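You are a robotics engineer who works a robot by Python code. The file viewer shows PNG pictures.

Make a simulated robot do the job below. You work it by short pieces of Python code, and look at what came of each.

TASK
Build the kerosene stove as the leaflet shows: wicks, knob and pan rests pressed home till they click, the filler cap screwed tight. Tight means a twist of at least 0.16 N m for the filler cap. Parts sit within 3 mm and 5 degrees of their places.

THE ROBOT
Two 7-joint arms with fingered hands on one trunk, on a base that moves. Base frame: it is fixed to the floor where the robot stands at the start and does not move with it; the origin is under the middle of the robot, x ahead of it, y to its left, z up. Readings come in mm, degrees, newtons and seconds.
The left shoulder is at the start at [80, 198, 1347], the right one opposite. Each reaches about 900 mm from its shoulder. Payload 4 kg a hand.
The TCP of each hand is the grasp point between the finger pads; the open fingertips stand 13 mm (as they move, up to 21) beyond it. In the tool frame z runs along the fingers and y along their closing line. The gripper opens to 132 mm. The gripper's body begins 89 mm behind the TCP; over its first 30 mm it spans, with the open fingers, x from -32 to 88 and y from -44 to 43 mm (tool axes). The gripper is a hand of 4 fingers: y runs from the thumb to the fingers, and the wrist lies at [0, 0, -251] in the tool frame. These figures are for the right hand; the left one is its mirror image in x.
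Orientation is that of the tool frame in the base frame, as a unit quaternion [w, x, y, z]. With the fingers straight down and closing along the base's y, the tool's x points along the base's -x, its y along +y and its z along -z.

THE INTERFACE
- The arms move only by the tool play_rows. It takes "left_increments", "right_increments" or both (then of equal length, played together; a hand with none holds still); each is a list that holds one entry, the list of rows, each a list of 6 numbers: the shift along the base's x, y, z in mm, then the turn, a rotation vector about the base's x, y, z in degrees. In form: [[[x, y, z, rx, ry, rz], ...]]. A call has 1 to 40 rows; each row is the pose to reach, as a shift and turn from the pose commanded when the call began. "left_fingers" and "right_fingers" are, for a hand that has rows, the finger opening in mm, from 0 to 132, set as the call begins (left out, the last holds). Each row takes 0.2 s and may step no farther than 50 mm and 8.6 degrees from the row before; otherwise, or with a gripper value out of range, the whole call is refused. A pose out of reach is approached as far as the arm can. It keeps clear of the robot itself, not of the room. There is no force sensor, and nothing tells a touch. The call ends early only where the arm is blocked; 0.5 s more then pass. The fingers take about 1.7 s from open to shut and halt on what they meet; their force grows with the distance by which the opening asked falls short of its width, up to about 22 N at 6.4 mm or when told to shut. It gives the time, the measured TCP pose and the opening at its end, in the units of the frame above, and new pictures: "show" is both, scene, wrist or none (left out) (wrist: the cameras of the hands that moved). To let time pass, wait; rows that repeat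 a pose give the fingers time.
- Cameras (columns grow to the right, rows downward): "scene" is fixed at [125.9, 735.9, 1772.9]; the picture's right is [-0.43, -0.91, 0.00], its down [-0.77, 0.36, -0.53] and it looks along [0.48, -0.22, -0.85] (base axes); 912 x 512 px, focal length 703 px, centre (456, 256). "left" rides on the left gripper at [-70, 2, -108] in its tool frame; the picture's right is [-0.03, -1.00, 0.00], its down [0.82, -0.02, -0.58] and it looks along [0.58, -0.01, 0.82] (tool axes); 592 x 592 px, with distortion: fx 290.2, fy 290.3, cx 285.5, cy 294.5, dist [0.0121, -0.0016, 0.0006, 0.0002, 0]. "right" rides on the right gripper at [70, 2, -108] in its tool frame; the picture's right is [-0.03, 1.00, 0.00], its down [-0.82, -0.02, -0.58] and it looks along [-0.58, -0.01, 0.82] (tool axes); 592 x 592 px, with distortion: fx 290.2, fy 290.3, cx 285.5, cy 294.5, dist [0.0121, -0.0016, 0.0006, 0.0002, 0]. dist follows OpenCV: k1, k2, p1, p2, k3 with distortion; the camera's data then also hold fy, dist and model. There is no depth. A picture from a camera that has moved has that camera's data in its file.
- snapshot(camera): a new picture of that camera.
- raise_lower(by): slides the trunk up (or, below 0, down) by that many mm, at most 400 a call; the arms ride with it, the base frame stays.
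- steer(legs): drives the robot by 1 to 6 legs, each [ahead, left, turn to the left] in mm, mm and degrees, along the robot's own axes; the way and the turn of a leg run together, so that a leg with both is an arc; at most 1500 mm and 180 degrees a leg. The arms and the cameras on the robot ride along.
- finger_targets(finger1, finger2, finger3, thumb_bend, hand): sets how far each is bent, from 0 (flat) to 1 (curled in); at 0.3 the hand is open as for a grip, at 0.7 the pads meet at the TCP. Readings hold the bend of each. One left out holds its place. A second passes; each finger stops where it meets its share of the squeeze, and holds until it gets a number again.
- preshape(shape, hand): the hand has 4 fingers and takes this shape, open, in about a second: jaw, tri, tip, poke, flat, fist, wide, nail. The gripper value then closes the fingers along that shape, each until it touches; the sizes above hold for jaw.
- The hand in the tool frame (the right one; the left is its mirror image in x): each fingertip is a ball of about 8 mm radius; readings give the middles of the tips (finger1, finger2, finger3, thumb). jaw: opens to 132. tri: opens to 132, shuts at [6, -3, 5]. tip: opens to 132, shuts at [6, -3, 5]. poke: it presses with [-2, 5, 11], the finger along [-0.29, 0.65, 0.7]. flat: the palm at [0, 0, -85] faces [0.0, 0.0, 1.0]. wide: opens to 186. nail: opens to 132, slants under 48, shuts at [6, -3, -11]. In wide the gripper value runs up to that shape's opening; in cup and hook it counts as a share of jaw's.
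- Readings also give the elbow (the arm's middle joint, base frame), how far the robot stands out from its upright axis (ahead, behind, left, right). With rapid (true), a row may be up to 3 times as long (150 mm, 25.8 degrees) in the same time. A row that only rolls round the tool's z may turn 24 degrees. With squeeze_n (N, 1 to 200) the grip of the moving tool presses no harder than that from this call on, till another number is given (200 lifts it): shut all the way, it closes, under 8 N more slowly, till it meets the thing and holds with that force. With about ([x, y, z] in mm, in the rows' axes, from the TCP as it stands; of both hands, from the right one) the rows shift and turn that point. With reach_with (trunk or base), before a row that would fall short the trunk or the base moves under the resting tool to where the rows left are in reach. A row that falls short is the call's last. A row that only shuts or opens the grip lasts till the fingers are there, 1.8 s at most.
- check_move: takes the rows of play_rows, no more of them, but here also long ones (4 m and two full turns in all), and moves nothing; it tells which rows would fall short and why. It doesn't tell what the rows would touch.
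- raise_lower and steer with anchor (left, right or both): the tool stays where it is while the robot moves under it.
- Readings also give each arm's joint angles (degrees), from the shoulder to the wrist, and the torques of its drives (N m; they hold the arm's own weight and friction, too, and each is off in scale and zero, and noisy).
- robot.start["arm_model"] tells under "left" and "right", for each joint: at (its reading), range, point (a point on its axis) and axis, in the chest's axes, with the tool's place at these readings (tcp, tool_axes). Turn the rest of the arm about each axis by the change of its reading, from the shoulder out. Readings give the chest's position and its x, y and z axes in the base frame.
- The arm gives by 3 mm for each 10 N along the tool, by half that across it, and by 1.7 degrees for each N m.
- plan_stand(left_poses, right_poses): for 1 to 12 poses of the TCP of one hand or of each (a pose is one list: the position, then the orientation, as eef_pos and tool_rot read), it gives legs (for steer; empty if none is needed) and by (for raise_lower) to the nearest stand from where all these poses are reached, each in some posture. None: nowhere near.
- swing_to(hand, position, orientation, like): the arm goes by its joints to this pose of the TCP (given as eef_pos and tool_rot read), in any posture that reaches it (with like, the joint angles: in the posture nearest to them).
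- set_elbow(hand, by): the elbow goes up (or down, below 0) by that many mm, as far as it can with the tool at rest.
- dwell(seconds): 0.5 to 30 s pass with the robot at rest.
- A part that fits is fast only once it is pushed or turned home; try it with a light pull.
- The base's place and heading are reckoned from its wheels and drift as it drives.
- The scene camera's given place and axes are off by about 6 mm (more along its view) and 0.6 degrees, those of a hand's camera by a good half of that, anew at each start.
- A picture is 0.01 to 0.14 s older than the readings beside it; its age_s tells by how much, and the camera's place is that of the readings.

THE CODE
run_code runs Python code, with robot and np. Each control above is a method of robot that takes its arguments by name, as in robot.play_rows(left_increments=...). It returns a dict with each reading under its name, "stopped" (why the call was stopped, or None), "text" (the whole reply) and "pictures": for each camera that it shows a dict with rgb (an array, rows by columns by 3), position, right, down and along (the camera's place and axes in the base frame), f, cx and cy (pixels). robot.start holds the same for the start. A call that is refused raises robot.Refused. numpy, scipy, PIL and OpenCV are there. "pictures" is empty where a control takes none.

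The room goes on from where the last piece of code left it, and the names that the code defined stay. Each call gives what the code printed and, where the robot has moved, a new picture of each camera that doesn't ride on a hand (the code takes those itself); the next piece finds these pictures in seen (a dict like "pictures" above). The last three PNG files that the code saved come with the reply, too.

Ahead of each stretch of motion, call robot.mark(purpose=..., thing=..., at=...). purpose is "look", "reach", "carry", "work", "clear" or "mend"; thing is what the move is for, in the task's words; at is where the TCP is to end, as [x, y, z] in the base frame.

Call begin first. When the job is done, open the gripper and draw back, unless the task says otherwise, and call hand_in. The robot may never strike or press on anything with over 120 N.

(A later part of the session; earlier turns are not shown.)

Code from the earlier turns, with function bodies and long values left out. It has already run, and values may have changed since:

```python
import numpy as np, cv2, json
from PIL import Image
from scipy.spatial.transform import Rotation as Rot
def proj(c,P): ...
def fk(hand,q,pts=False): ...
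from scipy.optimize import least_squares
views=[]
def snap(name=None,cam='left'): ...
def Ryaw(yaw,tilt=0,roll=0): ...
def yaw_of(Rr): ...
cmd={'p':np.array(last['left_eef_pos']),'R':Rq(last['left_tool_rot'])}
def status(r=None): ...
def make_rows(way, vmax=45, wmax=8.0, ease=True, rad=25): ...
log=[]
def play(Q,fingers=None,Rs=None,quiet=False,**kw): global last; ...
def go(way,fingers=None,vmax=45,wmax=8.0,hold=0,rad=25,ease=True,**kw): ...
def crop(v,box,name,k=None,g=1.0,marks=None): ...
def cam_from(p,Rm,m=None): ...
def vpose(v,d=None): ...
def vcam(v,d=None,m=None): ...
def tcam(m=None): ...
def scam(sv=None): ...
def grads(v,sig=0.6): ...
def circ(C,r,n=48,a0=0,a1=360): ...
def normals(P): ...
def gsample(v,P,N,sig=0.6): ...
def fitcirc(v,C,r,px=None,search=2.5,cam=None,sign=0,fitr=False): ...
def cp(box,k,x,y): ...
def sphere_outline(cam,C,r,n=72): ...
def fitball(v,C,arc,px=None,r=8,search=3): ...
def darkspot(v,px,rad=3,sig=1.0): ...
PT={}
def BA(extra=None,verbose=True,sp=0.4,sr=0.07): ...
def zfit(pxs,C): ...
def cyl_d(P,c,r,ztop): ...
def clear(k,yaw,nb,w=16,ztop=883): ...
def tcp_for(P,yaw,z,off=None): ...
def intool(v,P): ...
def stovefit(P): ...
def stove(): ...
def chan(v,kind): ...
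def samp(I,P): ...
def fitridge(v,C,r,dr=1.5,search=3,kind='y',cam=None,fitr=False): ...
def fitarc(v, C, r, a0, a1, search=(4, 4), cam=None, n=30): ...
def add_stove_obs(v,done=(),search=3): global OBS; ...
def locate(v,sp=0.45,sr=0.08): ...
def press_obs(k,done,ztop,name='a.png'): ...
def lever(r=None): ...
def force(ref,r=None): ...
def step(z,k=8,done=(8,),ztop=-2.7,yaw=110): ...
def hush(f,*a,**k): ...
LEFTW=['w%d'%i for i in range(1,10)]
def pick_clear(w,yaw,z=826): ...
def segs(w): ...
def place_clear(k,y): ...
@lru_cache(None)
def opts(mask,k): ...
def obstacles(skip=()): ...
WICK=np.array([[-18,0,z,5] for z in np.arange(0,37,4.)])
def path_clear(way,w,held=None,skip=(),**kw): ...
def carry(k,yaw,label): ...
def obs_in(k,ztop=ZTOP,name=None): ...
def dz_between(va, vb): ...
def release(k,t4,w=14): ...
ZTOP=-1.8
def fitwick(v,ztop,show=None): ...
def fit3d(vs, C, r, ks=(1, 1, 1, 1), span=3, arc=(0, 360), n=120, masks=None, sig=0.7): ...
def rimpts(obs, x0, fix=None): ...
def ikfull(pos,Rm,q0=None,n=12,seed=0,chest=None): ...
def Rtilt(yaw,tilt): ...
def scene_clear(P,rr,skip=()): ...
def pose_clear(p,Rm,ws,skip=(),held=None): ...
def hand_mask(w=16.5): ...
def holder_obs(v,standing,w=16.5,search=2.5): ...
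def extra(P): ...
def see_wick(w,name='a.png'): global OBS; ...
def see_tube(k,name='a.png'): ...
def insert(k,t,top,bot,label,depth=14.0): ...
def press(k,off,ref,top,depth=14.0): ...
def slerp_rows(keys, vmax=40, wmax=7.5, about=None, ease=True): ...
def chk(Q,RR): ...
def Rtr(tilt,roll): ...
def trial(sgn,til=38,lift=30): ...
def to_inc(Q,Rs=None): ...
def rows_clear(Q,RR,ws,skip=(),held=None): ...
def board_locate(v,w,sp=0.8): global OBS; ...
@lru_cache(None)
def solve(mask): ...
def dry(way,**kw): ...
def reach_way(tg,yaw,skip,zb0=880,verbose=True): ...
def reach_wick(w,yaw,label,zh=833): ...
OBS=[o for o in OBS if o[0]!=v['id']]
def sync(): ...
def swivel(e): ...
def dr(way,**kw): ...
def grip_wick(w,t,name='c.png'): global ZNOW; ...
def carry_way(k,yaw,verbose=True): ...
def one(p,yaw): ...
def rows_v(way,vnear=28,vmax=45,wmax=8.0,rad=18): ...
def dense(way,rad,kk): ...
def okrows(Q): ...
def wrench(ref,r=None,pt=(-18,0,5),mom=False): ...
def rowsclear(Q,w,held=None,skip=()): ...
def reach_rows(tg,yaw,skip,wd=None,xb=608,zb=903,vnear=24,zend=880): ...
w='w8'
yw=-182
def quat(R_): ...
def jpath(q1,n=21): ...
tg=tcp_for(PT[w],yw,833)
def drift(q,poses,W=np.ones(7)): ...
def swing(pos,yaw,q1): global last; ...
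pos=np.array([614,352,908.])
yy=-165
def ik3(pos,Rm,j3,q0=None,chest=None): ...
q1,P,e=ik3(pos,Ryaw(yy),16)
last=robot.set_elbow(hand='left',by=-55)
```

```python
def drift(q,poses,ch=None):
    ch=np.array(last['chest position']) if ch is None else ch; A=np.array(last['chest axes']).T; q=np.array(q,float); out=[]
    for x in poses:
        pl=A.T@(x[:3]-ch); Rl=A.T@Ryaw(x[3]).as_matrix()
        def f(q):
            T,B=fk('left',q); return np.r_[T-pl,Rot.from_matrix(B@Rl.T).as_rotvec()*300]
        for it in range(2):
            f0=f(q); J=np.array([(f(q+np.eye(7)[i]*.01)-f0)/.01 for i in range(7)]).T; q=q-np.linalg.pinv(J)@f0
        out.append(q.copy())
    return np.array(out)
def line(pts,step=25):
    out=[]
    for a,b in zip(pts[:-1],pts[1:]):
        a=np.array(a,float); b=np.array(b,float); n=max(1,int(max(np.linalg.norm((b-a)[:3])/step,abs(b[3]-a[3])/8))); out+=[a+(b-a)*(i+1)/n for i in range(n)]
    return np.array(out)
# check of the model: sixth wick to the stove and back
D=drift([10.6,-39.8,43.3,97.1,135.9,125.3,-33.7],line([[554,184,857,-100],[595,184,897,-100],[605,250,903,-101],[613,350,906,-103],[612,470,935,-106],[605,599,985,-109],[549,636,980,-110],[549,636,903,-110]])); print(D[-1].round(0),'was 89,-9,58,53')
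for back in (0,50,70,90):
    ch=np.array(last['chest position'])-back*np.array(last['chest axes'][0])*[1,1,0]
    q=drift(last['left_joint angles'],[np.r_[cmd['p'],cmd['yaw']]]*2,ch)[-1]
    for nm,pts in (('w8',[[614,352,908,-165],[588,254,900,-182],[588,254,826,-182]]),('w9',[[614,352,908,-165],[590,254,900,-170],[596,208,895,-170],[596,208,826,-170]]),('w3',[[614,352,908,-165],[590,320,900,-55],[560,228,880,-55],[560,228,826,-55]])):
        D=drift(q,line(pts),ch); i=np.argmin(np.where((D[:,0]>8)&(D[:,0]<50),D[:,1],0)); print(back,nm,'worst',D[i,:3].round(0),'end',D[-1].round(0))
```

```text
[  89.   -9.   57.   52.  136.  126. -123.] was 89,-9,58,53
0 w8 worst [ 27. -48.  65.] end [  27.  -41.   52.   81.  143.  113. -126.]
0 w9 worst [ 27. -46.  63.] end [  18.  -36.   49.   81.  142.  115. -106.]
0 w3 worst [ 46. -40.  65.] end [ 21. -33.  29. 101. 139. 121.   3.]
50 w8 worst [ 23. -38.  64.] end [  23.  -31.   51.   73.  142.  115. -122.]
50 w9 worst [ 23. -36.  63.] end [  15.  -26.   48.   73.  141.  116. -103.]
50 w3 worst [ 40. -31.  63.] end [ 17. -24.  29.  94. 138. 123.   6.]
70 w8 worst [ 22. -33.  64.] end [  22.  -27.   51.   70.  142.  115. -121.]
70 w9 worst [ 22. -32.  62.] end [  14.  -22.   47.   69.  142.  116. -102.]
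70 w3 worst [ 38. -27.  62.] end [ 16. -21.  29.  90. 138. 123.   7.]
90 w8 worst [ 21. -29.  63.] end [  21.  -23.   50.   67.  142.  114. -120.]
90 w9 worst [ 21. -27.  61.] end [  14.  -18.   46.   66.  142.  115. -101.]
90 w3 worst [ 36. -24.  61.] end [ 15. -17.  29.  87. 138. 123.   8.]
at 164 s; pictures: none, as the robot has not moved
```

```python
A=np.array(last['chest axes']); B0=np.array([151.8,138.5,0])
def foot(back): 
    P=np.array([[300,280,0],[-275,280,0],[-275,-280,0],[300,-280,0],[300,280,0]],float); P[:,0]-=back; P=B0+P@A; P[:,2]=20
    return np.vstack([a+(b-a)*t_ for a,b in zip(P[:-1],P[1:]) for t_ in np.linspace(0,1,30)])
X=foot(70)[29]; best=[]
for v_ in views:
    c=vcam(v_); d=X-c['position'] if isinstance(c,dict) else None
    px=proj(c,X)[0]; al=(X-vpose(v_)[0])@vpose(v_)[1].apply([.58,0,.82])
    if al>0 and 0<px[0]<592 and 0<px[1]<470: best.append((v_['id'],px.round(0).tolist(),round(yaw_of(vpose(v_)[1]))))
print(X,best)
vv=snap(); 
def vis(v_,P): p,R_=vpose(v_); return P[(P-p)@R_.apply([.58,0,.82])>200]
crop(vv,(0,0,592,592),'a.png',2,0.5,[(proj(vcam(vv),vis(vv,foot(70))),(255,0,0))])
if best: vv=views[best[0][0]]; crop(vv,(0,0,592,592),'b.png',2,0.5,[(proj(vcam(vv),vis(vv,foot(70))),(255,0,0))])
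vr=snap(cam='right'); Image.fromarray(vr['rgb']).resize((1000,1000)).point(lambda x:255*(x/255)**.6).save('c.png')
```

```text
[ -2.11 555.31  20.  ] [(0, [318.0, 283.0], 149), (1, [318.0, 283.0], 149), (2, [427.0, 210.0], 99), (3, [420.0, 230.0], 104), (4, [421.0, 230.0], 104), (5, [426.0, 203.0], 107), (6, [469.0, 175.0], 110), (7, [470.0, 175.0], 110), (8, [473.0, 176.0], 110), (9, [475.0, 176.0], 110), (10, [476.0, 177.0], 110), (11, [477.0, 178.0], 110), (12, [478.0, 178.0], 110), (13, [475.0, 176.0], 110), (14, [471.0, 175.0], 110), (15, [474.0, 177.0], 110), (16, [474.0, 176.0], 110), (17, [474.0, 177.0], 110), (18, [474.0, 177.0], 110), (19, [475.0, 177.0], 110), (20, [475.0, 177.0], 110), (21, [476.0, 178.0], 110), (22, [476.0, 178.0], 110), (23, [477.0, 178.0], 110), (24, [478.0, 178.0], 110), (25, [479.0, 178.0], 110), (26, [475.0, 178.0], 110), (27, [475.0, 177.0], 110), (28, [475.0, 177.0], 110), (29, [475.0, 177.0], 110), (30, [474.0, 177.0], 110), (31, [534.0, 28.0], 55), (37, [418.0, 255.0], 110), (38, [455.0, 173.0], 112), (39, [459.0, 175.0], 112), (40, [463.0, 176.0], 112), (41, [459.0, 175.0], 112), (42, [459.0, 175.0], 112), (43, [416.0, 261.0], 108), (44, [521.0, 59.0], 85), (45, [455.0, 201.0], 88), (46, [455.0, 201.0], 88), (47, [455.0, 201.0], 88), (48, [521.0, 59.0], 85), (49, [527.0, 59.0], 85), (50, [532.0, 57.0], 85), (51, [528.0, 58.0], 85), (52, [528.0, 58.0], 85), (53, [528.0, 59.0], 85), (54, [443.0, 233.0], 113), (55, [447.0, 239.0], 114), (56, [446.0, 238.0], 114), (57, [444.0, 238.0], 114), (58, [355.0, 296.0], 135), (59, [355.0, 296.0], 135), (60, [356.0, 297.0], 135), (61, [441.0, 256.0], 46), (62, [443.0, 255.0], 46), (63, [444.0, 256.0], 46), (64, [441.0, 256.0], 46), (85, [137.0, 205.0], -110), (86, [135.0, 206.0], -110), (87, [133.0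, 214.0], -110), (88, [134.0, 207.0], -110), (89, [135.0, 207.0], -110)]
at 164 s; pictures: a.png, b.png, c.png
```

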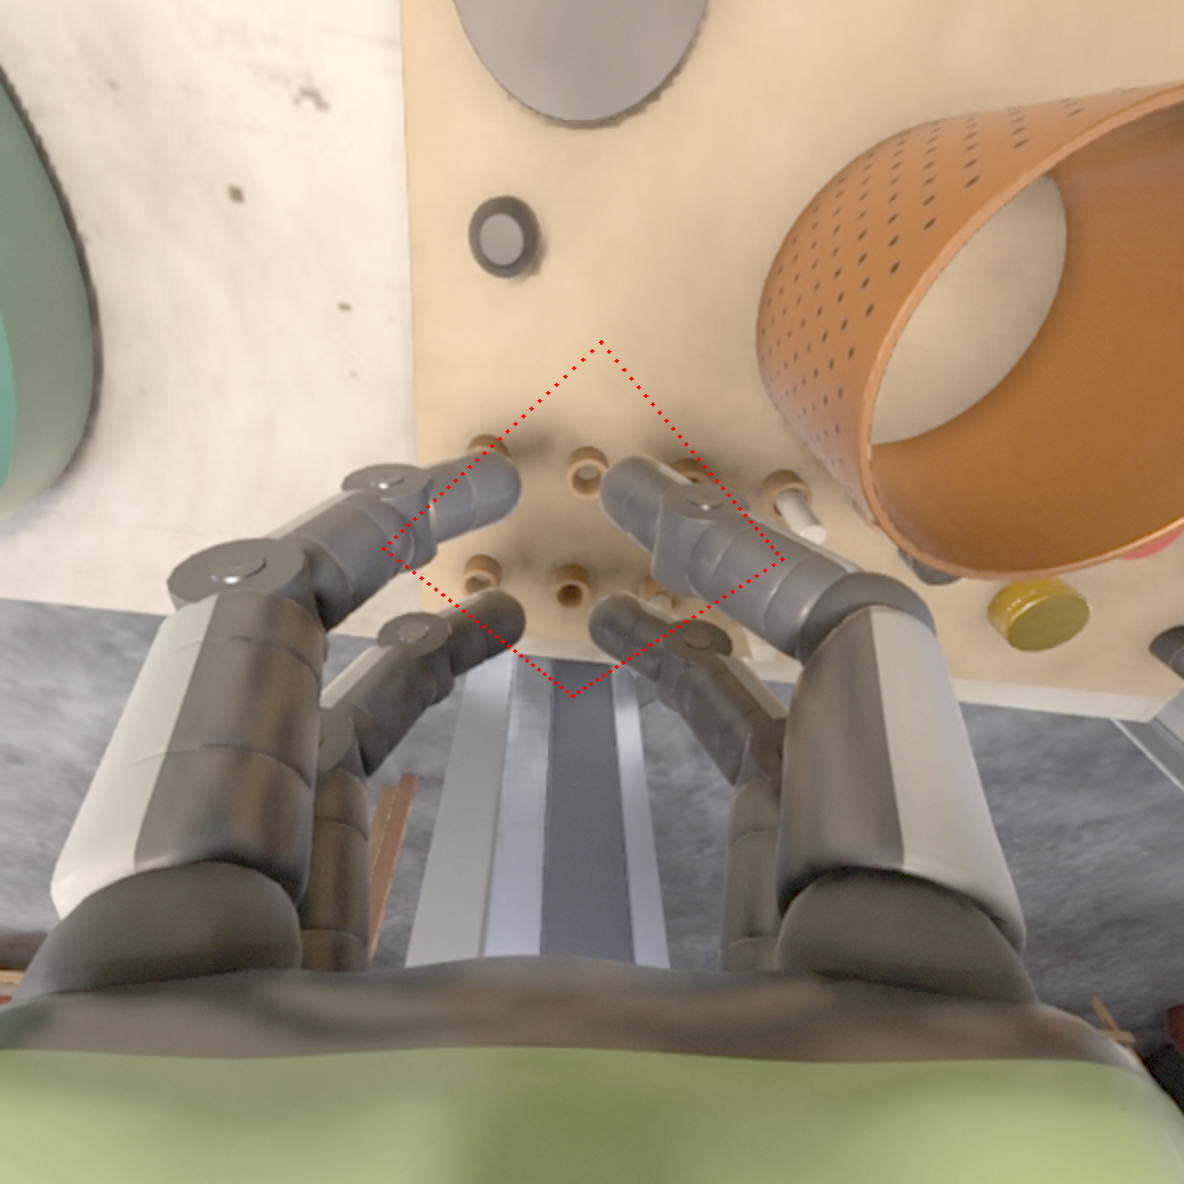

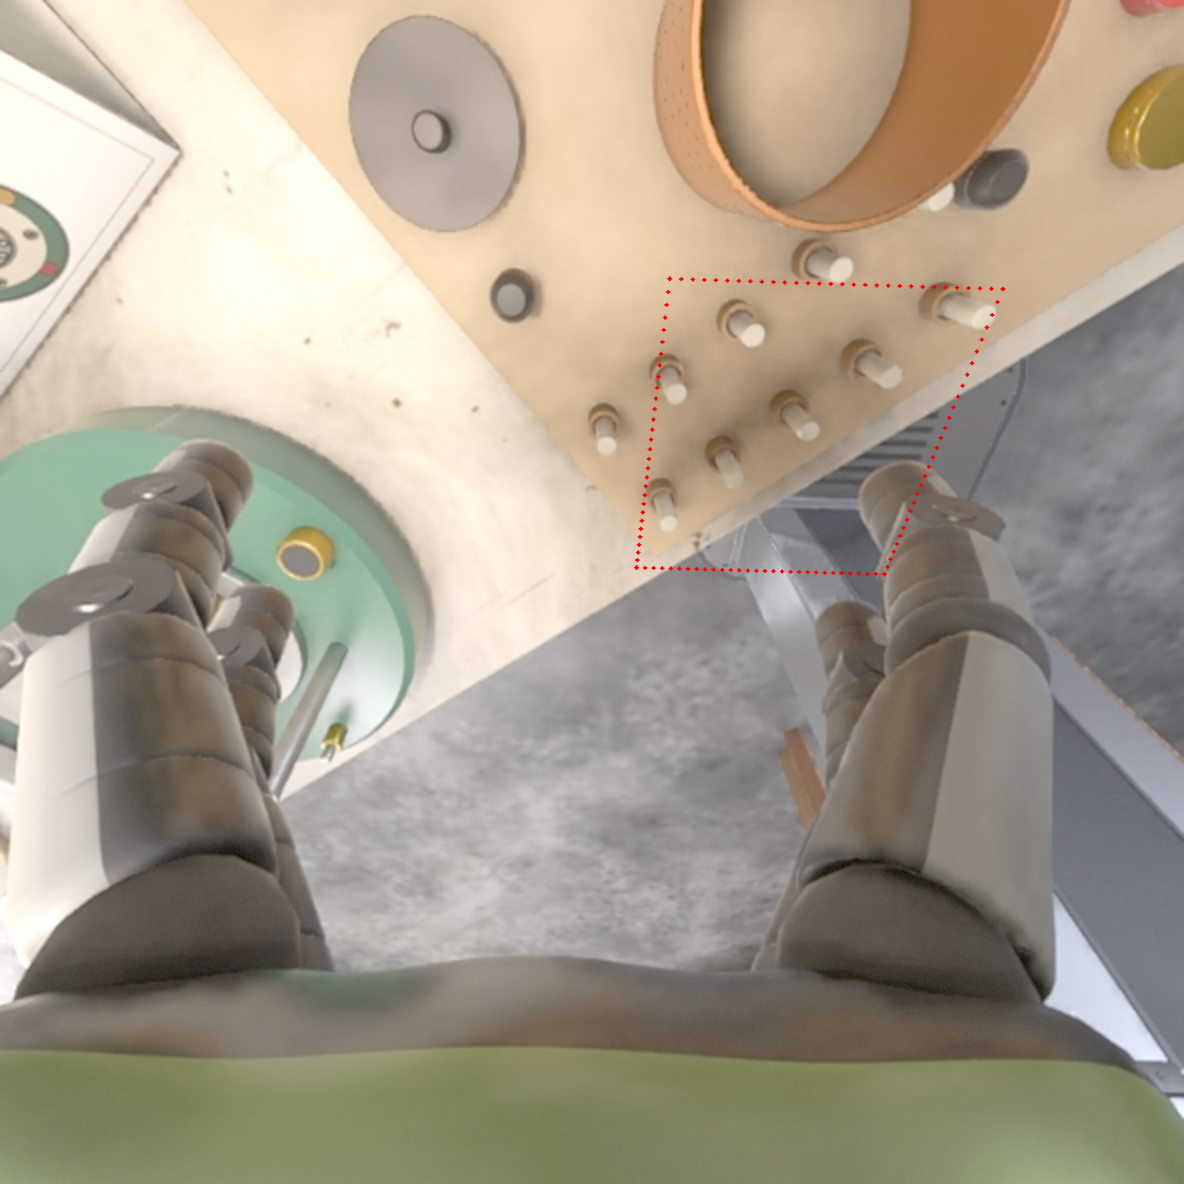

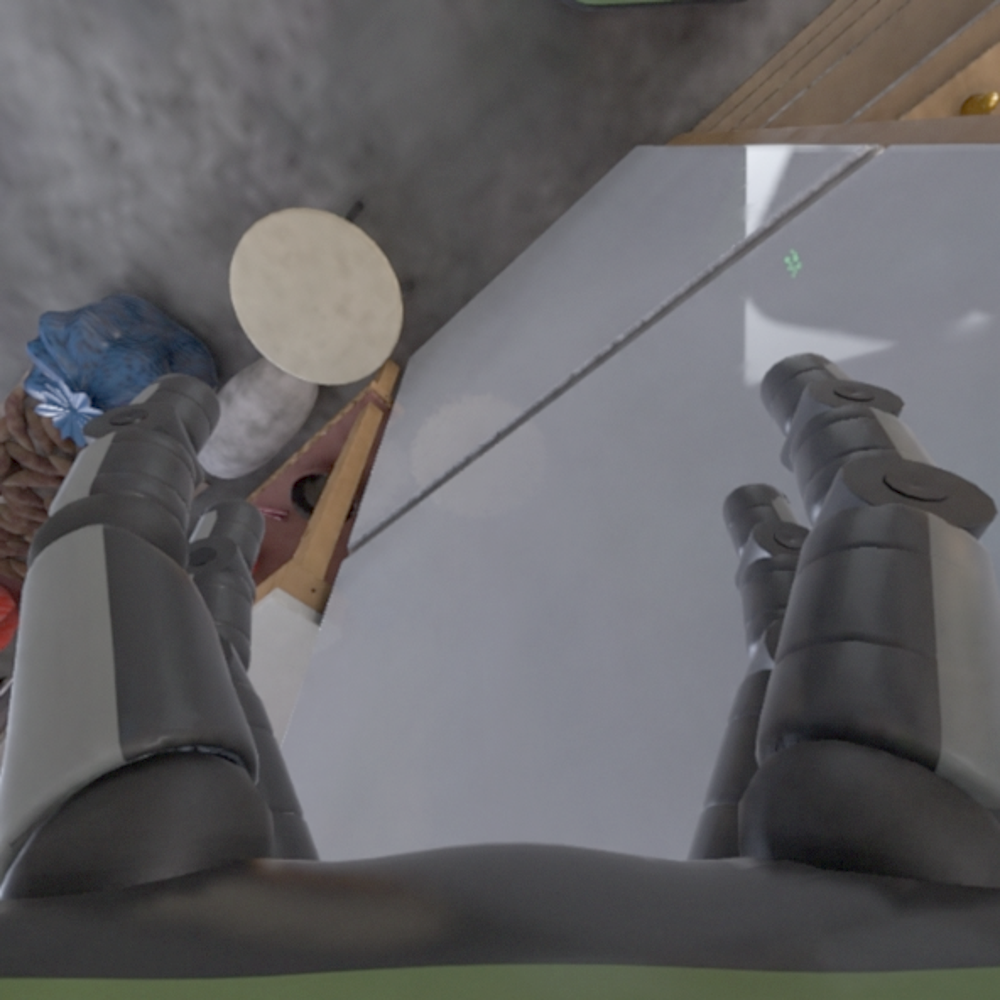

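```python
v_pre=vv=views[-1]; print(v_pre['id'],v_pre['tcp'])
robot.mark(purpose='mend',thing='room for the arm at the near wicks',at=list(map(float,cmd['p'])))
last=robot.steer(legs=[[-70,0,0]],anchor='left'); log.append({k_:v_ for k_,v_ in last.items() if k_ not in('pictures','text')})
status(); print(last['robot x, y, heading'],last['chest position'],last['right_eef_pos'])
print(robot.check_move(left_increments=[[[0,0,0,0,0,0]]])['text'],last['left_fingertips'])
v_post=snap(); crop(v_post,(0,0,592,592),'a.png',2,0.8)
```

```text
90 [613.7 351.2 908.8]
t 165.6 stop None tcp [613.6, 351.6, 908.5] err [-0.4 -0.4  0.5] yaw -164.8 zax [-0.1  -0.13] w 16.6 bend [0.65, 0.66, 0.65, 0.65]
   tips [[-18.3, 15.9, 5.0], [17.9, 14.2, 5.9], [17.4, -15.9, 5.1], [-18.6, -15.8, 5.1]] j [38.3, -27.8, 63.7, 68.3, 131.9, 131.6, -130.7] tq [1.03, 8.38, 14.9, 6.76, -0.04, -0.06, 0.12] chest z 1383.0
[93.1, 175.8, -30.4] [93.5, 175.5, 1383.0] [342.4, -315.6, 1052.2]
every row is in reach
left fingertips at the last pose, as now bent (base frame): [[627.0, 372.0, 903.0], [593.0, 362.0, 903.0], [601.0, 332.0, 903.0], [636.0, 341.0, 903.0]] [[-18.3, 15.9, 5.0], [17.9, 14.2, 5.9], [17.4, -15.9, 5.1], [-18.6, -15.8, 5.1]]
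at 166 s; pictures: scene, a.png
```

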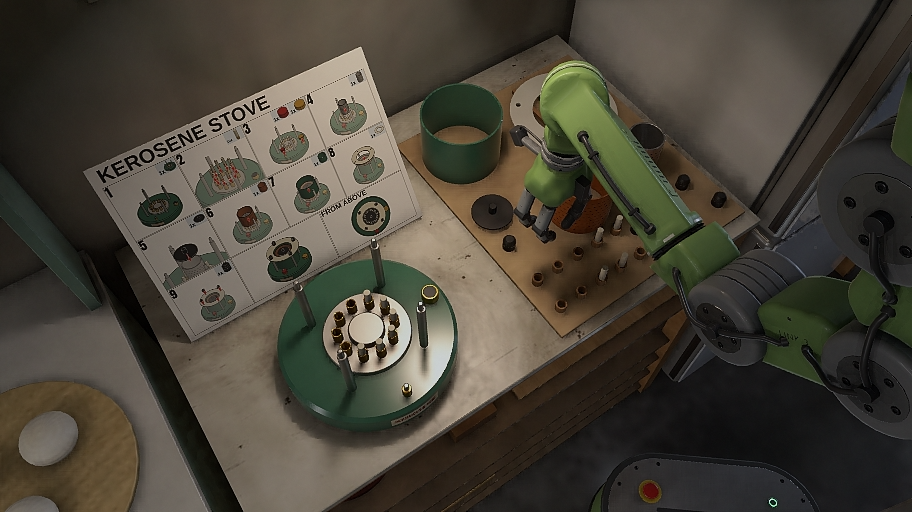

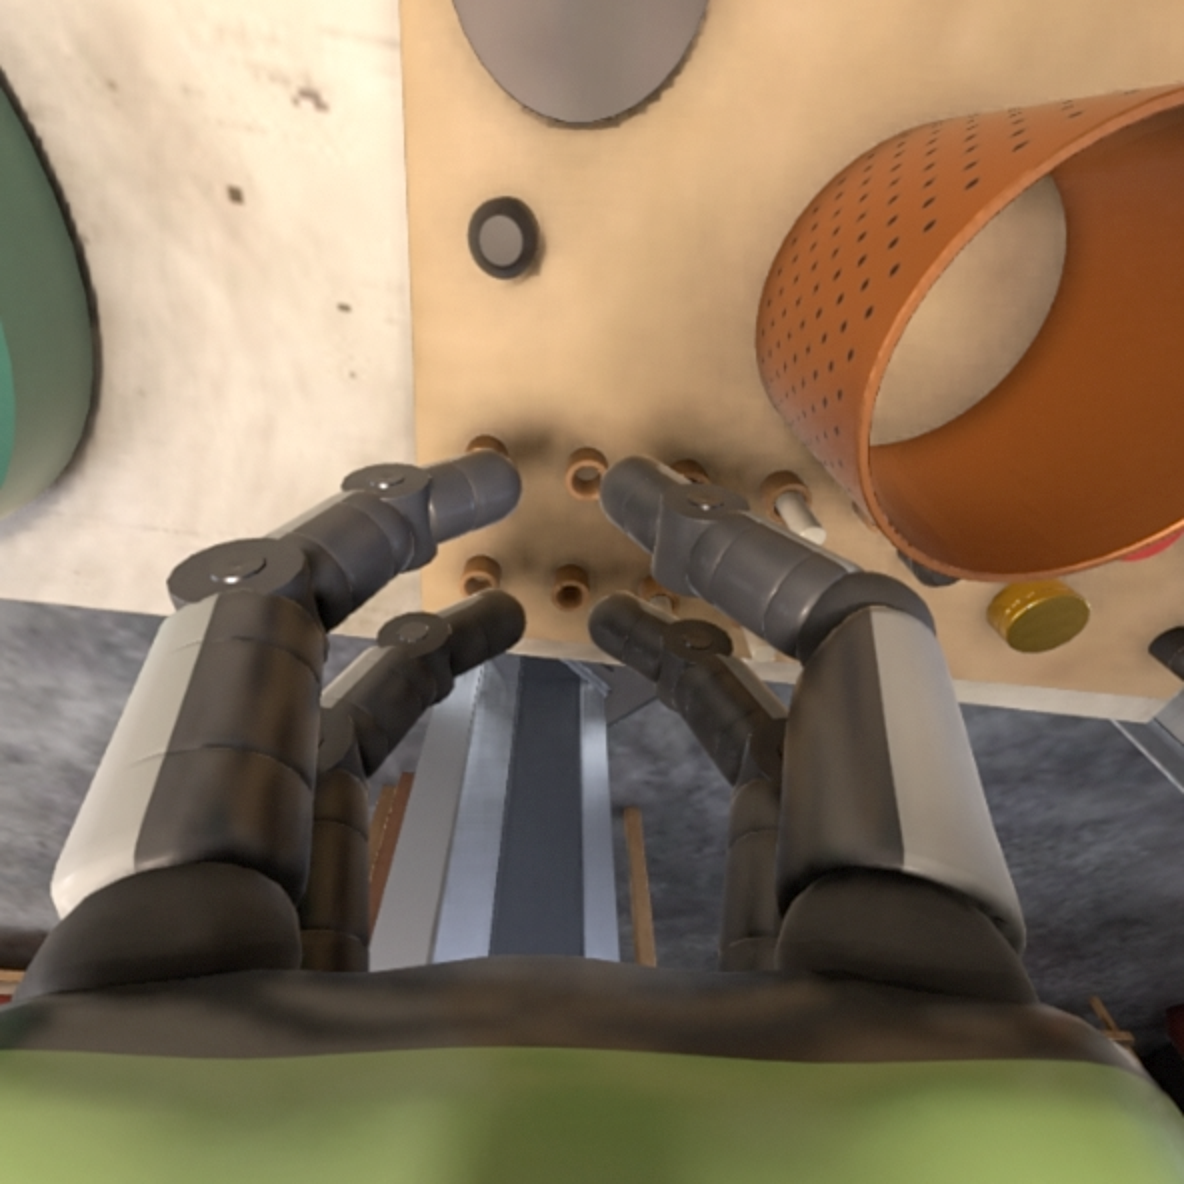

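```python
def posture(Q):
    D=drift(last['left_joint angles'],line([np.r_[cmd['p'],cmd['yaw']]]+list(Q),50)); z=(D[:,0]>5)&(D[:,0]<52); i=np.argmin(np.where(z,D[:,1],99))
    return 'zone j1-3 %s | j4 min %.0f j6 max %.0f j7 %.0f..%.0f | end %s'%(D[i,:3].round(0),D[:,3].min(),D[:,5].max(),D[:,6].min(),D[:,6].max(),D[-1].round(0))
way=[(np.r_[tg[:2],903],yw),(tg,yw)]; Q=make_rows(way,36,rad=18); print(len(Q),posture(Q),rowsclear(Q,16,skip=[w]),okrows(Q))
robot.mark(purpose='reach',thing='seventh wick',at=list(map(float,tcp_for(PT[w],yw,826))))
play(np.vstack([Q,Q[-1]])); assert not last['stopped']
v,t=see_wick(w,'b.png'); crop(v,(0,0,592,592),'a.png',2,0.8)
```

```text
7 zone j1-3 [ 22. -32.  62.] | j4 min 69 j6 max 131 j7 -131..-122 | end [  22.  -27.   52.   70.  141.  116. -122.] [(8.0, 'w3'), (8.8, 'w9'), (12.1, 'orange'), (17.5, 'w2')] ok
t 168.3 stop None tcp [587.4, 253.9, 831.1] err [-1.05  0.22 -1.9 ] yaw 177.9 zax [-0.23 -0.11] w 16.6 bend [0.65, 0.66, 0.65, 0.65]
   tips [[-18.3, 15.9, 5.0], [17.9, 14.2, 5.9], [17.4, -15.9, 5.1], [-18.6, -15.8, 5.1]] j [22.0, -28.2, 51.9, 71.0, 141.2, 116.5, -122.4] tq [1.34, 7.19, 13.27, 7.27, 0.0, -0.07, 0.08] chest z 1382.5
locate [ 1.42  0.03  1.25  0.03 -0.05 -0.28] [('w8', [2.0, 3.1]), ('h5', [-0.1, -0.1]), ('h6', [-0.3, -0.5])] pose-cmd [ 0.45  0.21 -0.01]
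wick in tool [-17.57  -0.32   4.26]
at 168 s; pictures: scene, b.png, a.png
```

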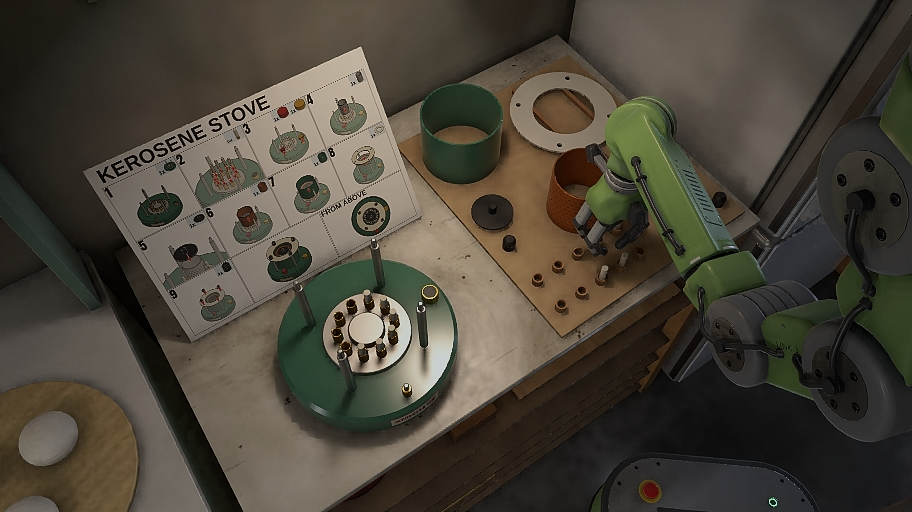

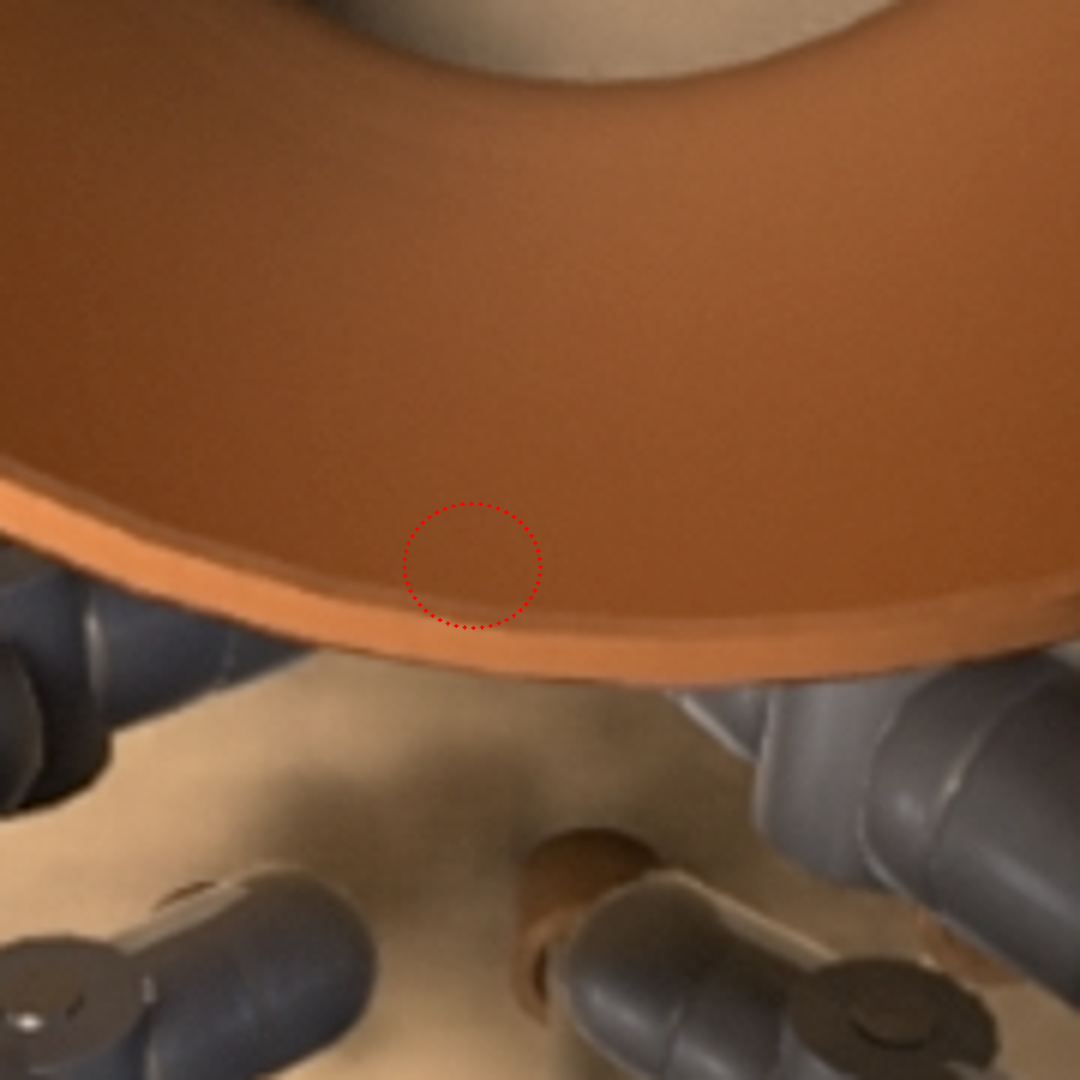

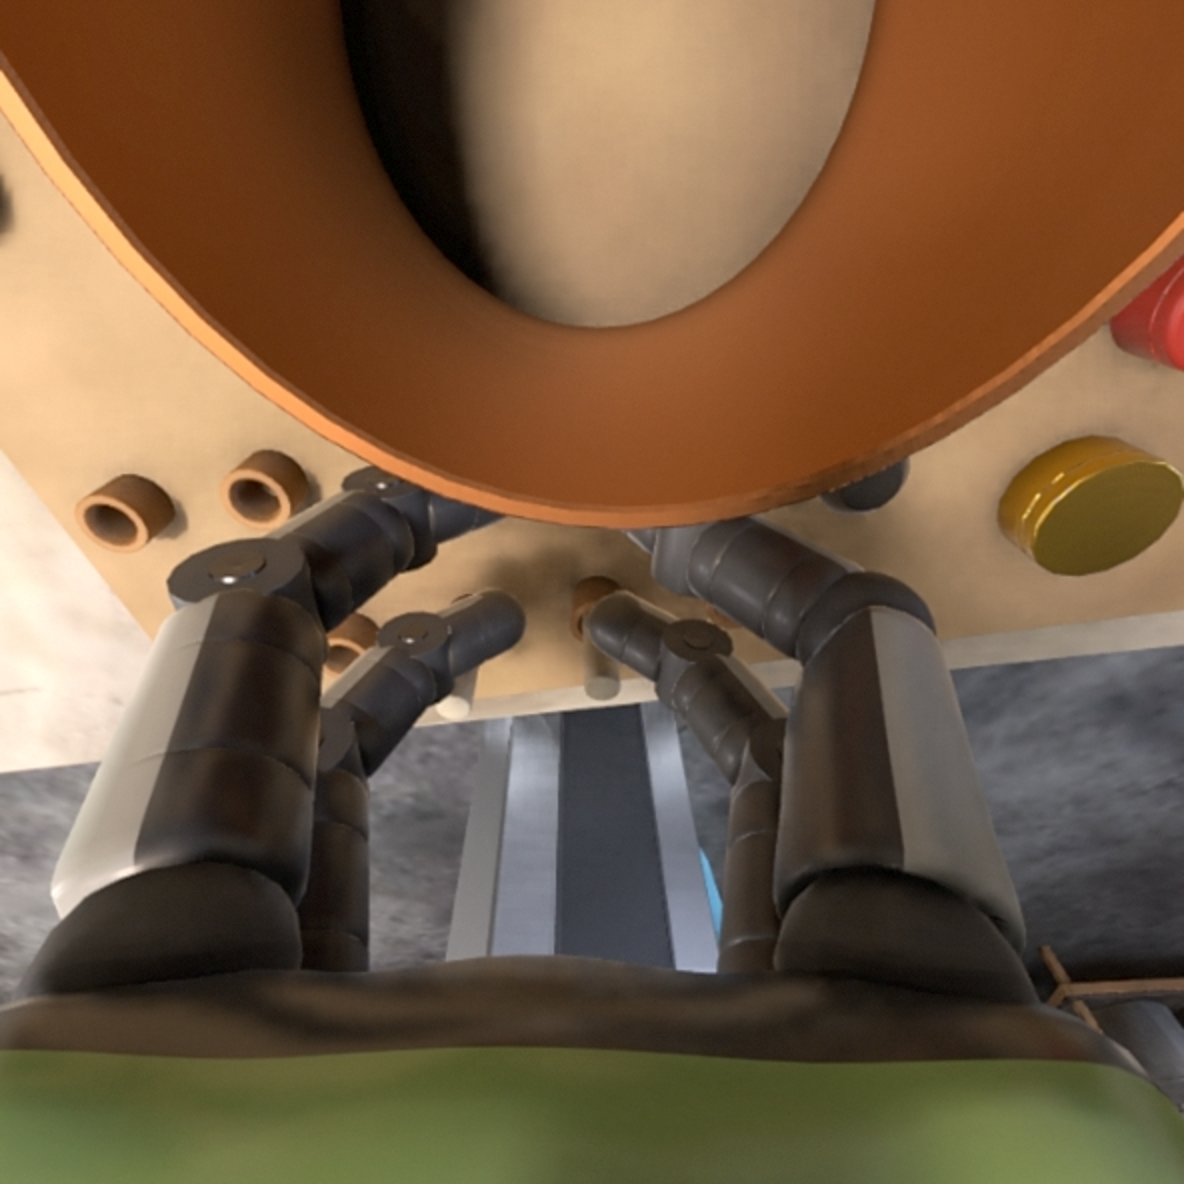

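```python
OBS=[o for o in OBS if not(o[0]==v['id'] and o[1]=='w8')]; v['d']=np.zeros(6); mk=[]
for o in ('w2','w3'):
    c,rr,P,scv=fitcirc(v,PT[o],4.75,search=3.5); print(o,c,c-proj(vcam(v),PT[o])[0],scv); mk.append(P)
    OBS.append((v['id'],o,c,.35))
print([o for o in OBS if o[0]==v['id']]); locate(v,sp=0.7); print(intool(v,PT['w8']))
o,m2=holder_obs(v,LEFTW,last['left_gripper_width'],search=2)
crop(v,(20,220,380,380),'a.png',4,0.7,mk+m2)
print([(o[0],o[2].round(1),o[3]) for o in OBS if o[1]=='w8']); print([(o[0],(proj(vcam(views[o[0]]),PT['w8'])[0]-o[2]).round(1)) for o in OBS if o[1]=='w8' and isinstance(o[0],int)])
print([(o[0],(proj(vcam(views[o[0]]),PT['w9'])[0]-o[2]).round(1)) for o in OBS if o[1]=='w9' and isinstance(o[0],int)])
```

```text
w2 [226.23 354.15] [1.76 1.33] 14.995940492837919
w3 [300.85 343.82] [0.6 0.9] 11.445646894800761
[(92, 'h5', array([ 55.14, 262.12]), 0.3), (92, 'h6', array([126.8 , 250.03]), 0.3), (92, 'w2', array([226.23, 354.15]), 0.35), (92, 'w3', array([300.85, 343.82]), 0.35)]
locate [ 1.75  0.47  0.83 -0.   -0.   -0.05] [('h5', [-0.1, 0.0]), ('h6', [0.1, -0.2]), ('w2', [-0.2, -0.2]), ('w3', [0.2, 0.3])] pose-cmd [ 0.78  0.65 -0.43]
[-17.26  -0.83   3.82]
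[('s', array([600.2, 229. ]), 0.5), (1, array([417.9, 133.7]), 0.5), (43, array([298.4, 136.9]), 0.3), (61, array([ 80.1, 122.4]), 0.4), (62, array([61. , 99.6]), 0.4), (81, array([408.5,  86. ]), 0.3), (82, array([422.3,  73.3]), 0.3)]
[(1, array([ 0.2, -0.1])), (43, array([-0.1,  0.1])), (61, array([ 0.4, -0.5])), (62, array([-0. , -0.6])), (81, array([-0.1,  0.1])), (82, array([-0. ,  0.1]))]
[(61, array([-1.5, -0. ]))]
at 168 s; pictures: a.png
```

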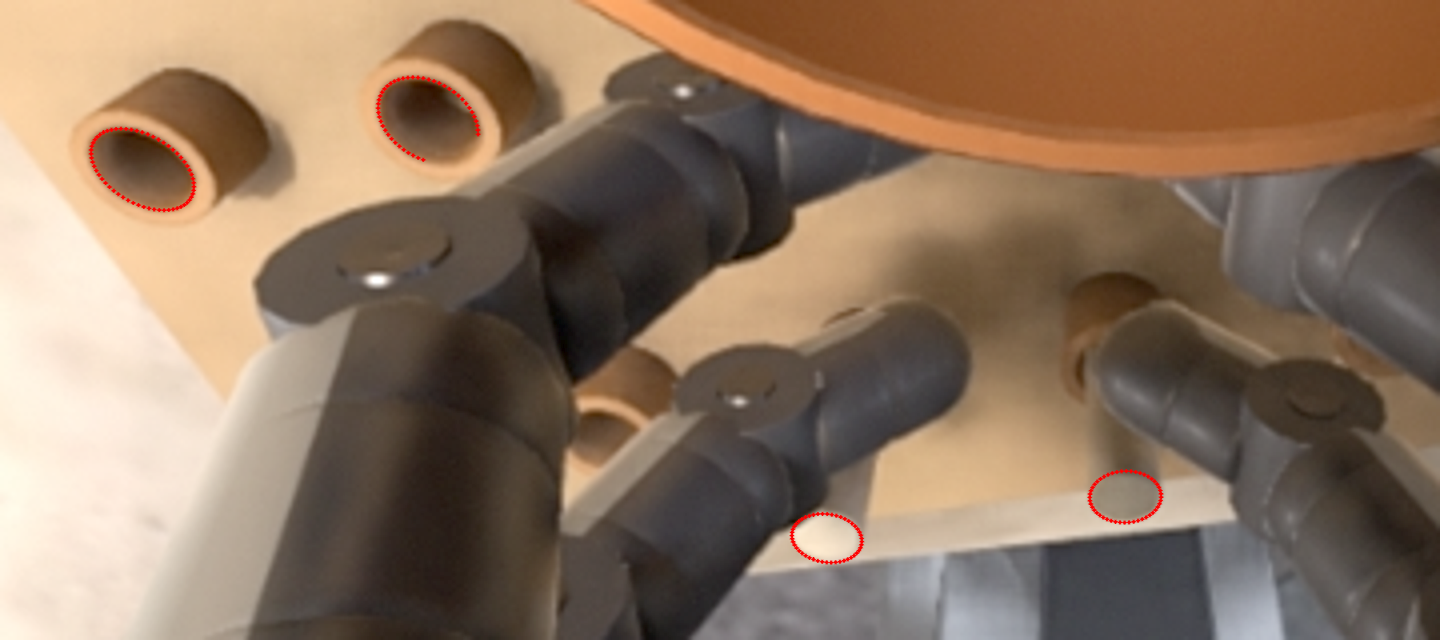

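```python
def see_blind(w,others,name=None):
    global OBS
    v=snap(); mk=[]; v['d']=np.array([1.2,.3,.5,0,0,0])
    for o in others:
        c,rr,P,scv=fitcirc(v,PT[o],4.75,search=3); 
        if scv>9: OBS.append((v['id'],o,c,.35)); mk.append(P)
    o,m2=holder_obs(v,LEFTW,last['left_gripper_width'],search=3); OBS+=[(a,b,c,d if d<.4 else 1.0) for a,b,c,d in o]
    locate(v,sp=0.8); t=intool(v,PT[w]); print('wick in tool',t)
    if name: crop(v,(20,180,400,380),name,4,0.7,mk+m2+[proj(vcam(v),circ(PT[w],4.75))])
    return v,t
y=cmd['yaw']; t=intool(v,PT[w]); e=t-np.array([-18.2,0.3,ZTOP]); d=Ryaw(y).apply(e); print(e)
go([(cmd['p']+d*[1,1,.4],y),(cmd['p']+d,y)],vmax=5,quiet=True,rad=2,hold=0)
v,t=see_blind(w,('w2','w3'),'a.png')
```

```text
[ 0.94 -1.13  5.62]
locate [ 1.32  0.38 -0.06 -0.01 -0.   -0.03] [('w2', [0.0, 0.1]), ('w3', [-0.0, 0.0]), ('h5', [-0.0, -0.1]), ('h6', [0.2, -0.2])] pose-cmd [ 1.32  0.39 -0.38]
wick in tool [-17.62   0.54  -1.78]
at 169 s; pictures: scene, a.png
```

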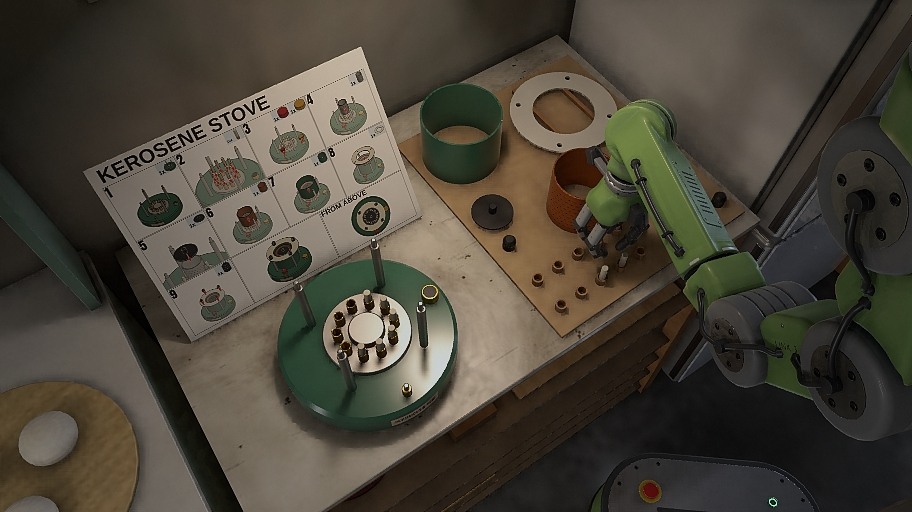

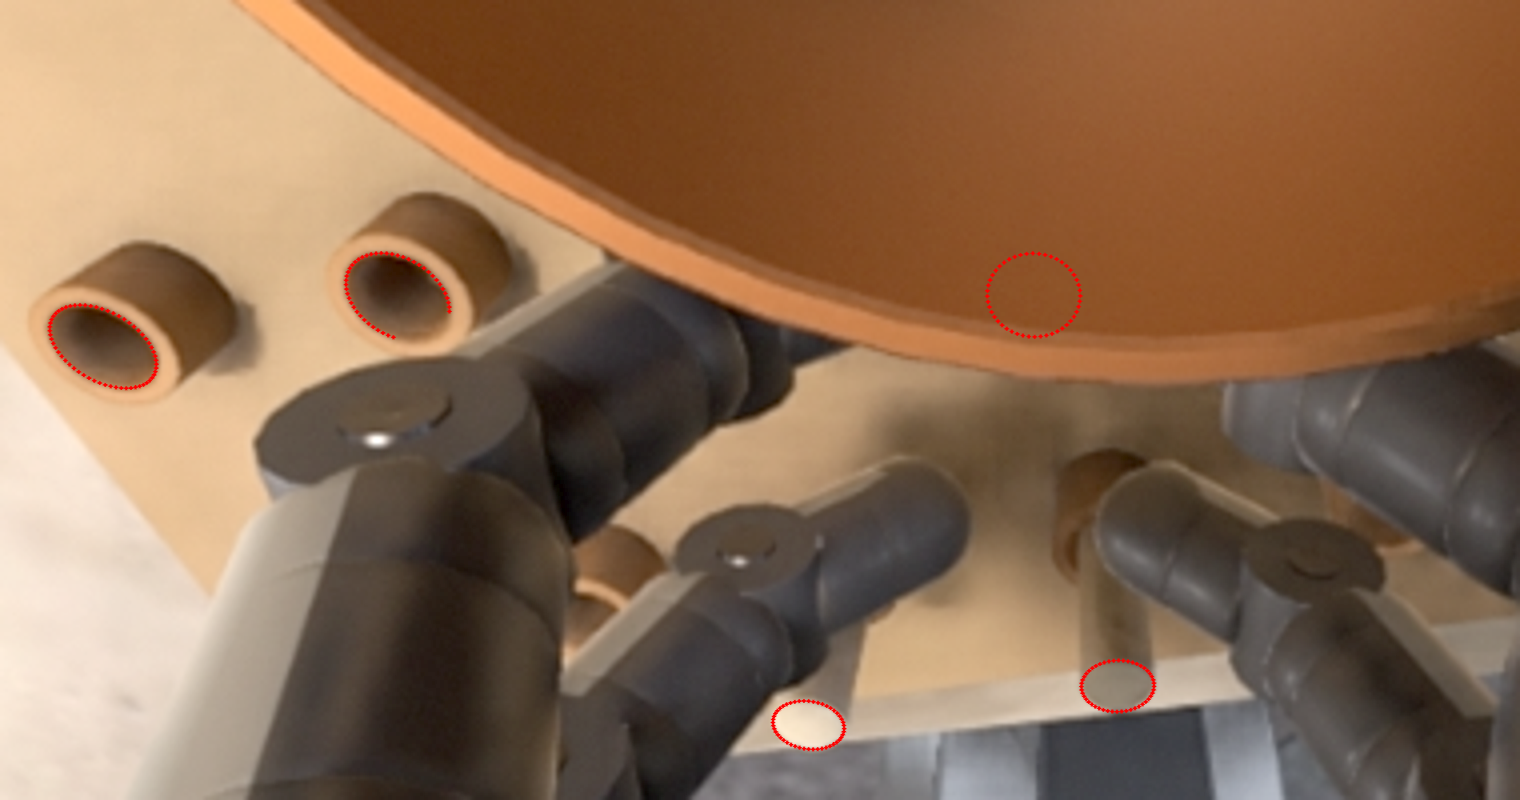

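```python
e=t-np.array([-18.25,0.4,ZTOP]); d=Ryaw(y).apply(e); ZNOW=ZTOP
play(np.array([np.r_[cmd['p']+d,y]]),quiet=True)
play(np.array([np.r_[cmd['p'],y]]),fingers=0,quiet=True,squeeze_n=8); LEFTW.remove(w); print('tips',last['left_fingertips'],last['left_gripper_width'])
v,t=see_blind(w,('w2','w3')); ZNOW=t[2]
k,yp=2,-92; tg=tcp_for(PT['U%d'%k],yp,903,off=(-18.1,0.5))
robot.mark(purpose='carry',thing='seventh wick to its tube',at=[float(tg[0]),float(tg[1]),875.])
p0=cmd['p'].copy(); play(np.array([np.r_[p0+[0,0,z],y] for z in (6,18,30,36)]),quiet=True)
v=snap(); top,fer,bot,m2=fitwick(v,ZNOW); crop(v,(215,160,345,280),'c.png',9,0.8,m2)
```

```text
tips [[-17.9, 10.9, 5.8], [18.1, 5.9, 5.2], [18.1, -6.0, 4.8], [-17.7, -10.2, 5.0]] 2.7
locate [ 1.52  0.27 -0.46  0.03 -0.01  0.  ] [('w3', [0.0, -0.2]), ('h5', [-0.1, 0.0]), ('h6', [0.1, 0.0])] pose-cmd [ 1.96  0.06 -0.42]
wick in tool [-17.6    0.7   -1.84]
foot fit dropped [-17.35   0.51  39.16]
wick top [-17.94   0.78  -1.84] fer [-18.74   0.97  28.16] bot [-18.74   1.02  39.16] sc 18 8 8
at 172 s; pictures: scene, c.png
```

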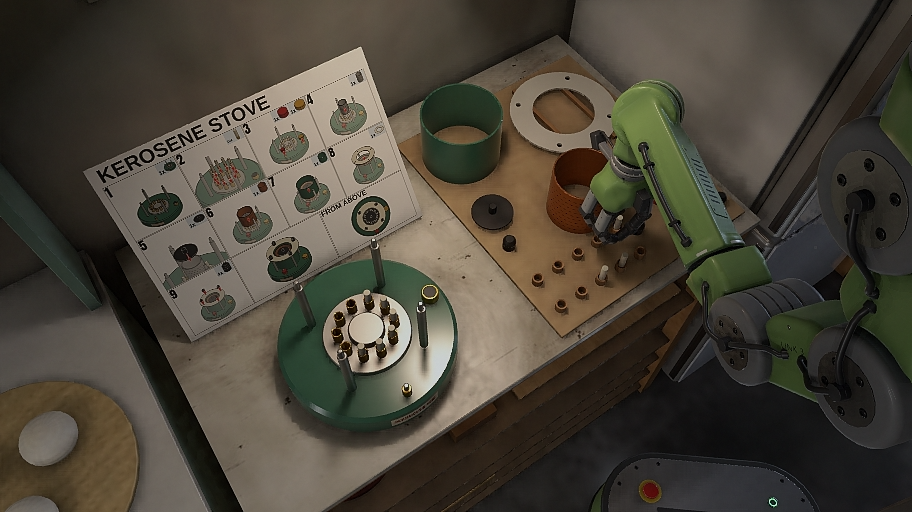

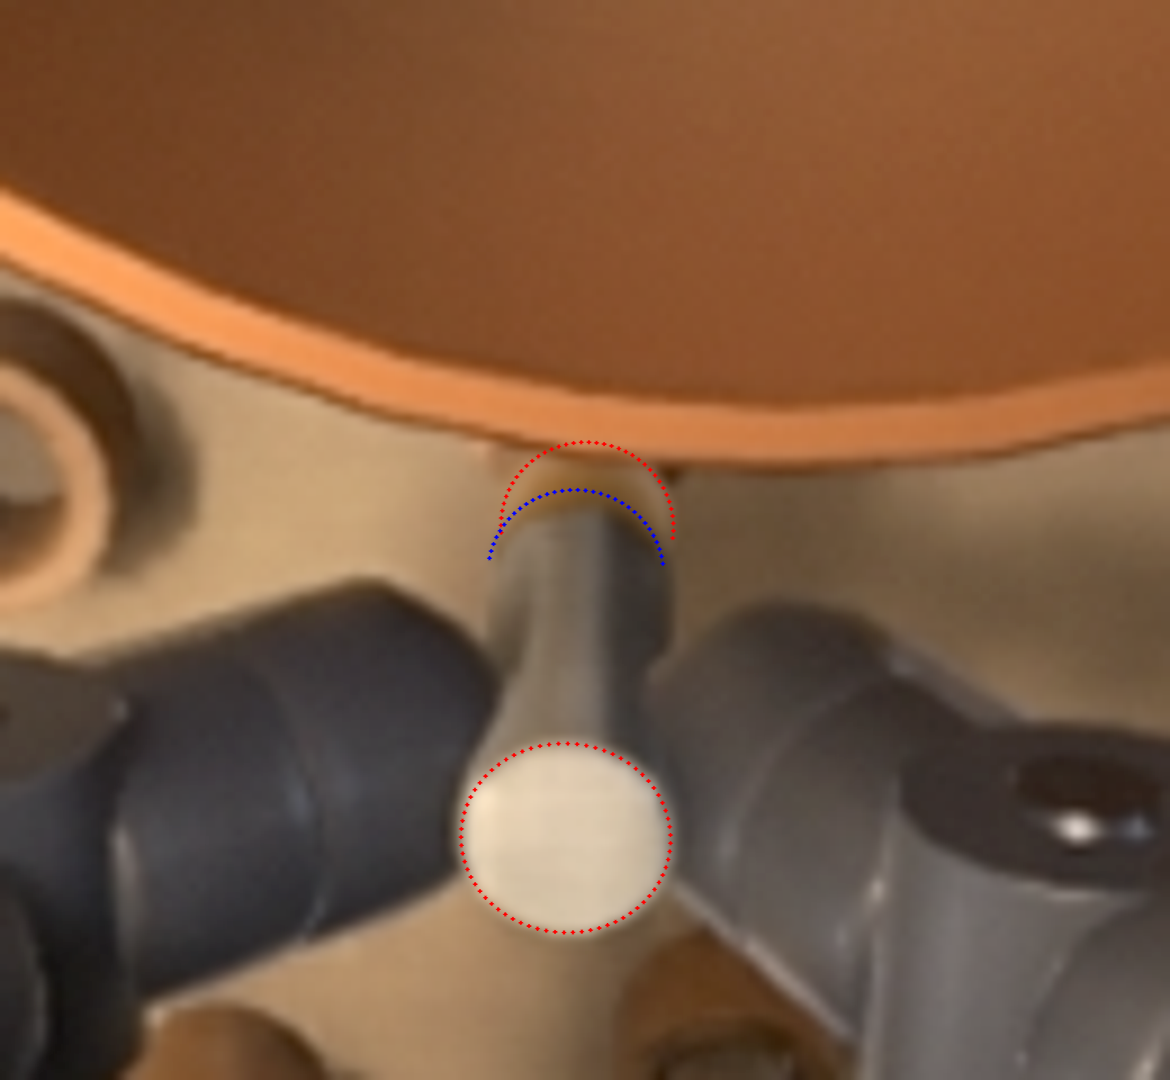

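```python
def carry_rows(k,yaw,z1=905,pre=False,held=None):
    tg=tcp_for(PT['U%d'%k],yaw,903,off=(-18.1,0.5)); p0=cmd['p'].copy(); y0=cmd['yaw']; g=np.array([605.5,599.5]); Y=lambda f:y0+(yaw-y0)*f
    for zs_,f in ((955,0),(965,.5),(975,1),(990,1),(1010,1)):
        m1=np.array([595.,500.]); mid=(1-f)*(m1*.35+tg[:2]*.65)+f*g if tg[1]>625 else (m1*.35+tg[:2]*.65)
        way=[(np.r_[p0[:2],z1-10],y0),(np.r_[p0[:2]*.8+np.array([585,500])*.2,z1+12],Y(.12)),(np.r_[mid,zs_],Y(.92)),(np.r_[tg[:2],zs_-8],yaw),(tg,yaw)]
        if pre:
            cmd['p']=p0+[0,0,20]; Q=np.vstack([np.r_[p0+[0,0,6],y0],np.r_[p0+[0,0,20],y0],make_rows(way,rad=18)]); cmd['p']=p0
        else: Q=make_rows(way,rad=18)
        pc=rowsclear(Q,-5,WICK,skip=('U%d'%k,)); dp=min([d for d,n in pc if n[0]=='P']+[99])
        if dp>=9.5: break
    r_=okrows(Q); print('carry z',zs_,pc,len(Q),r_,posture(Q)); assert r_=='ok' and pc[0][0]>3.5; return Q
Q=carry_rows(k,yp)
play(np.vstack([Q,Q[-1]])); assert not last['stopped']
v,t,top,fer,bot=see_tube(k)
```

```text
carry z 955 [(11.3, 'P0'), (14.3, 'orange'), (14.8, 'U1'), (14.9, 'P2')] 15 ok zone j1-3 [ 32. -35.  66.] | j4 min 46 j6 max 139 j7 -130..-92 | end [ 79.  16.  36.  46. 138. 122. -92.]
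t 175.9 stop None tcp [602.7, 681.8, 904.4] err [-0.02 -0.65  1.4 ] yaw -91.8 zax [-0.32  0.01] w 2.4 bend [0.68, 0.71, 0.71, 0.69]
   tips [[-17.9, 10.9, 5.8], [17.8, 5.8, 4.2], [18.0, -6.1, 4.1], [-17.7, -10.2, 5.0]] j [78.6, 15.8, 36.4, 46.2, 137.7, 122.1, -92.0] tq [0.85, 20.0, 16.09, 6.25, -0.12, 0.03, 0.12] chest z 1382.3
locate [ 1.03 -0.41 -0.25 -0.01 -0.02 -0.  ] [('U1', [-1.0, -0.1]), ('U2', [0.4, 0.0]), ('U3', [0.2, 0.0])] pose-cmd [ 2.23 -0.63  0.81]
wick top [-18.29   0.72  -1.84] fer [-18.24   0.52  28.16] bot [-17.94   0.56  39.16] sc 15 18 9
tube in tool [-18.69   2.5   45.66]
at 176 s; pictures: scene, a.png
```

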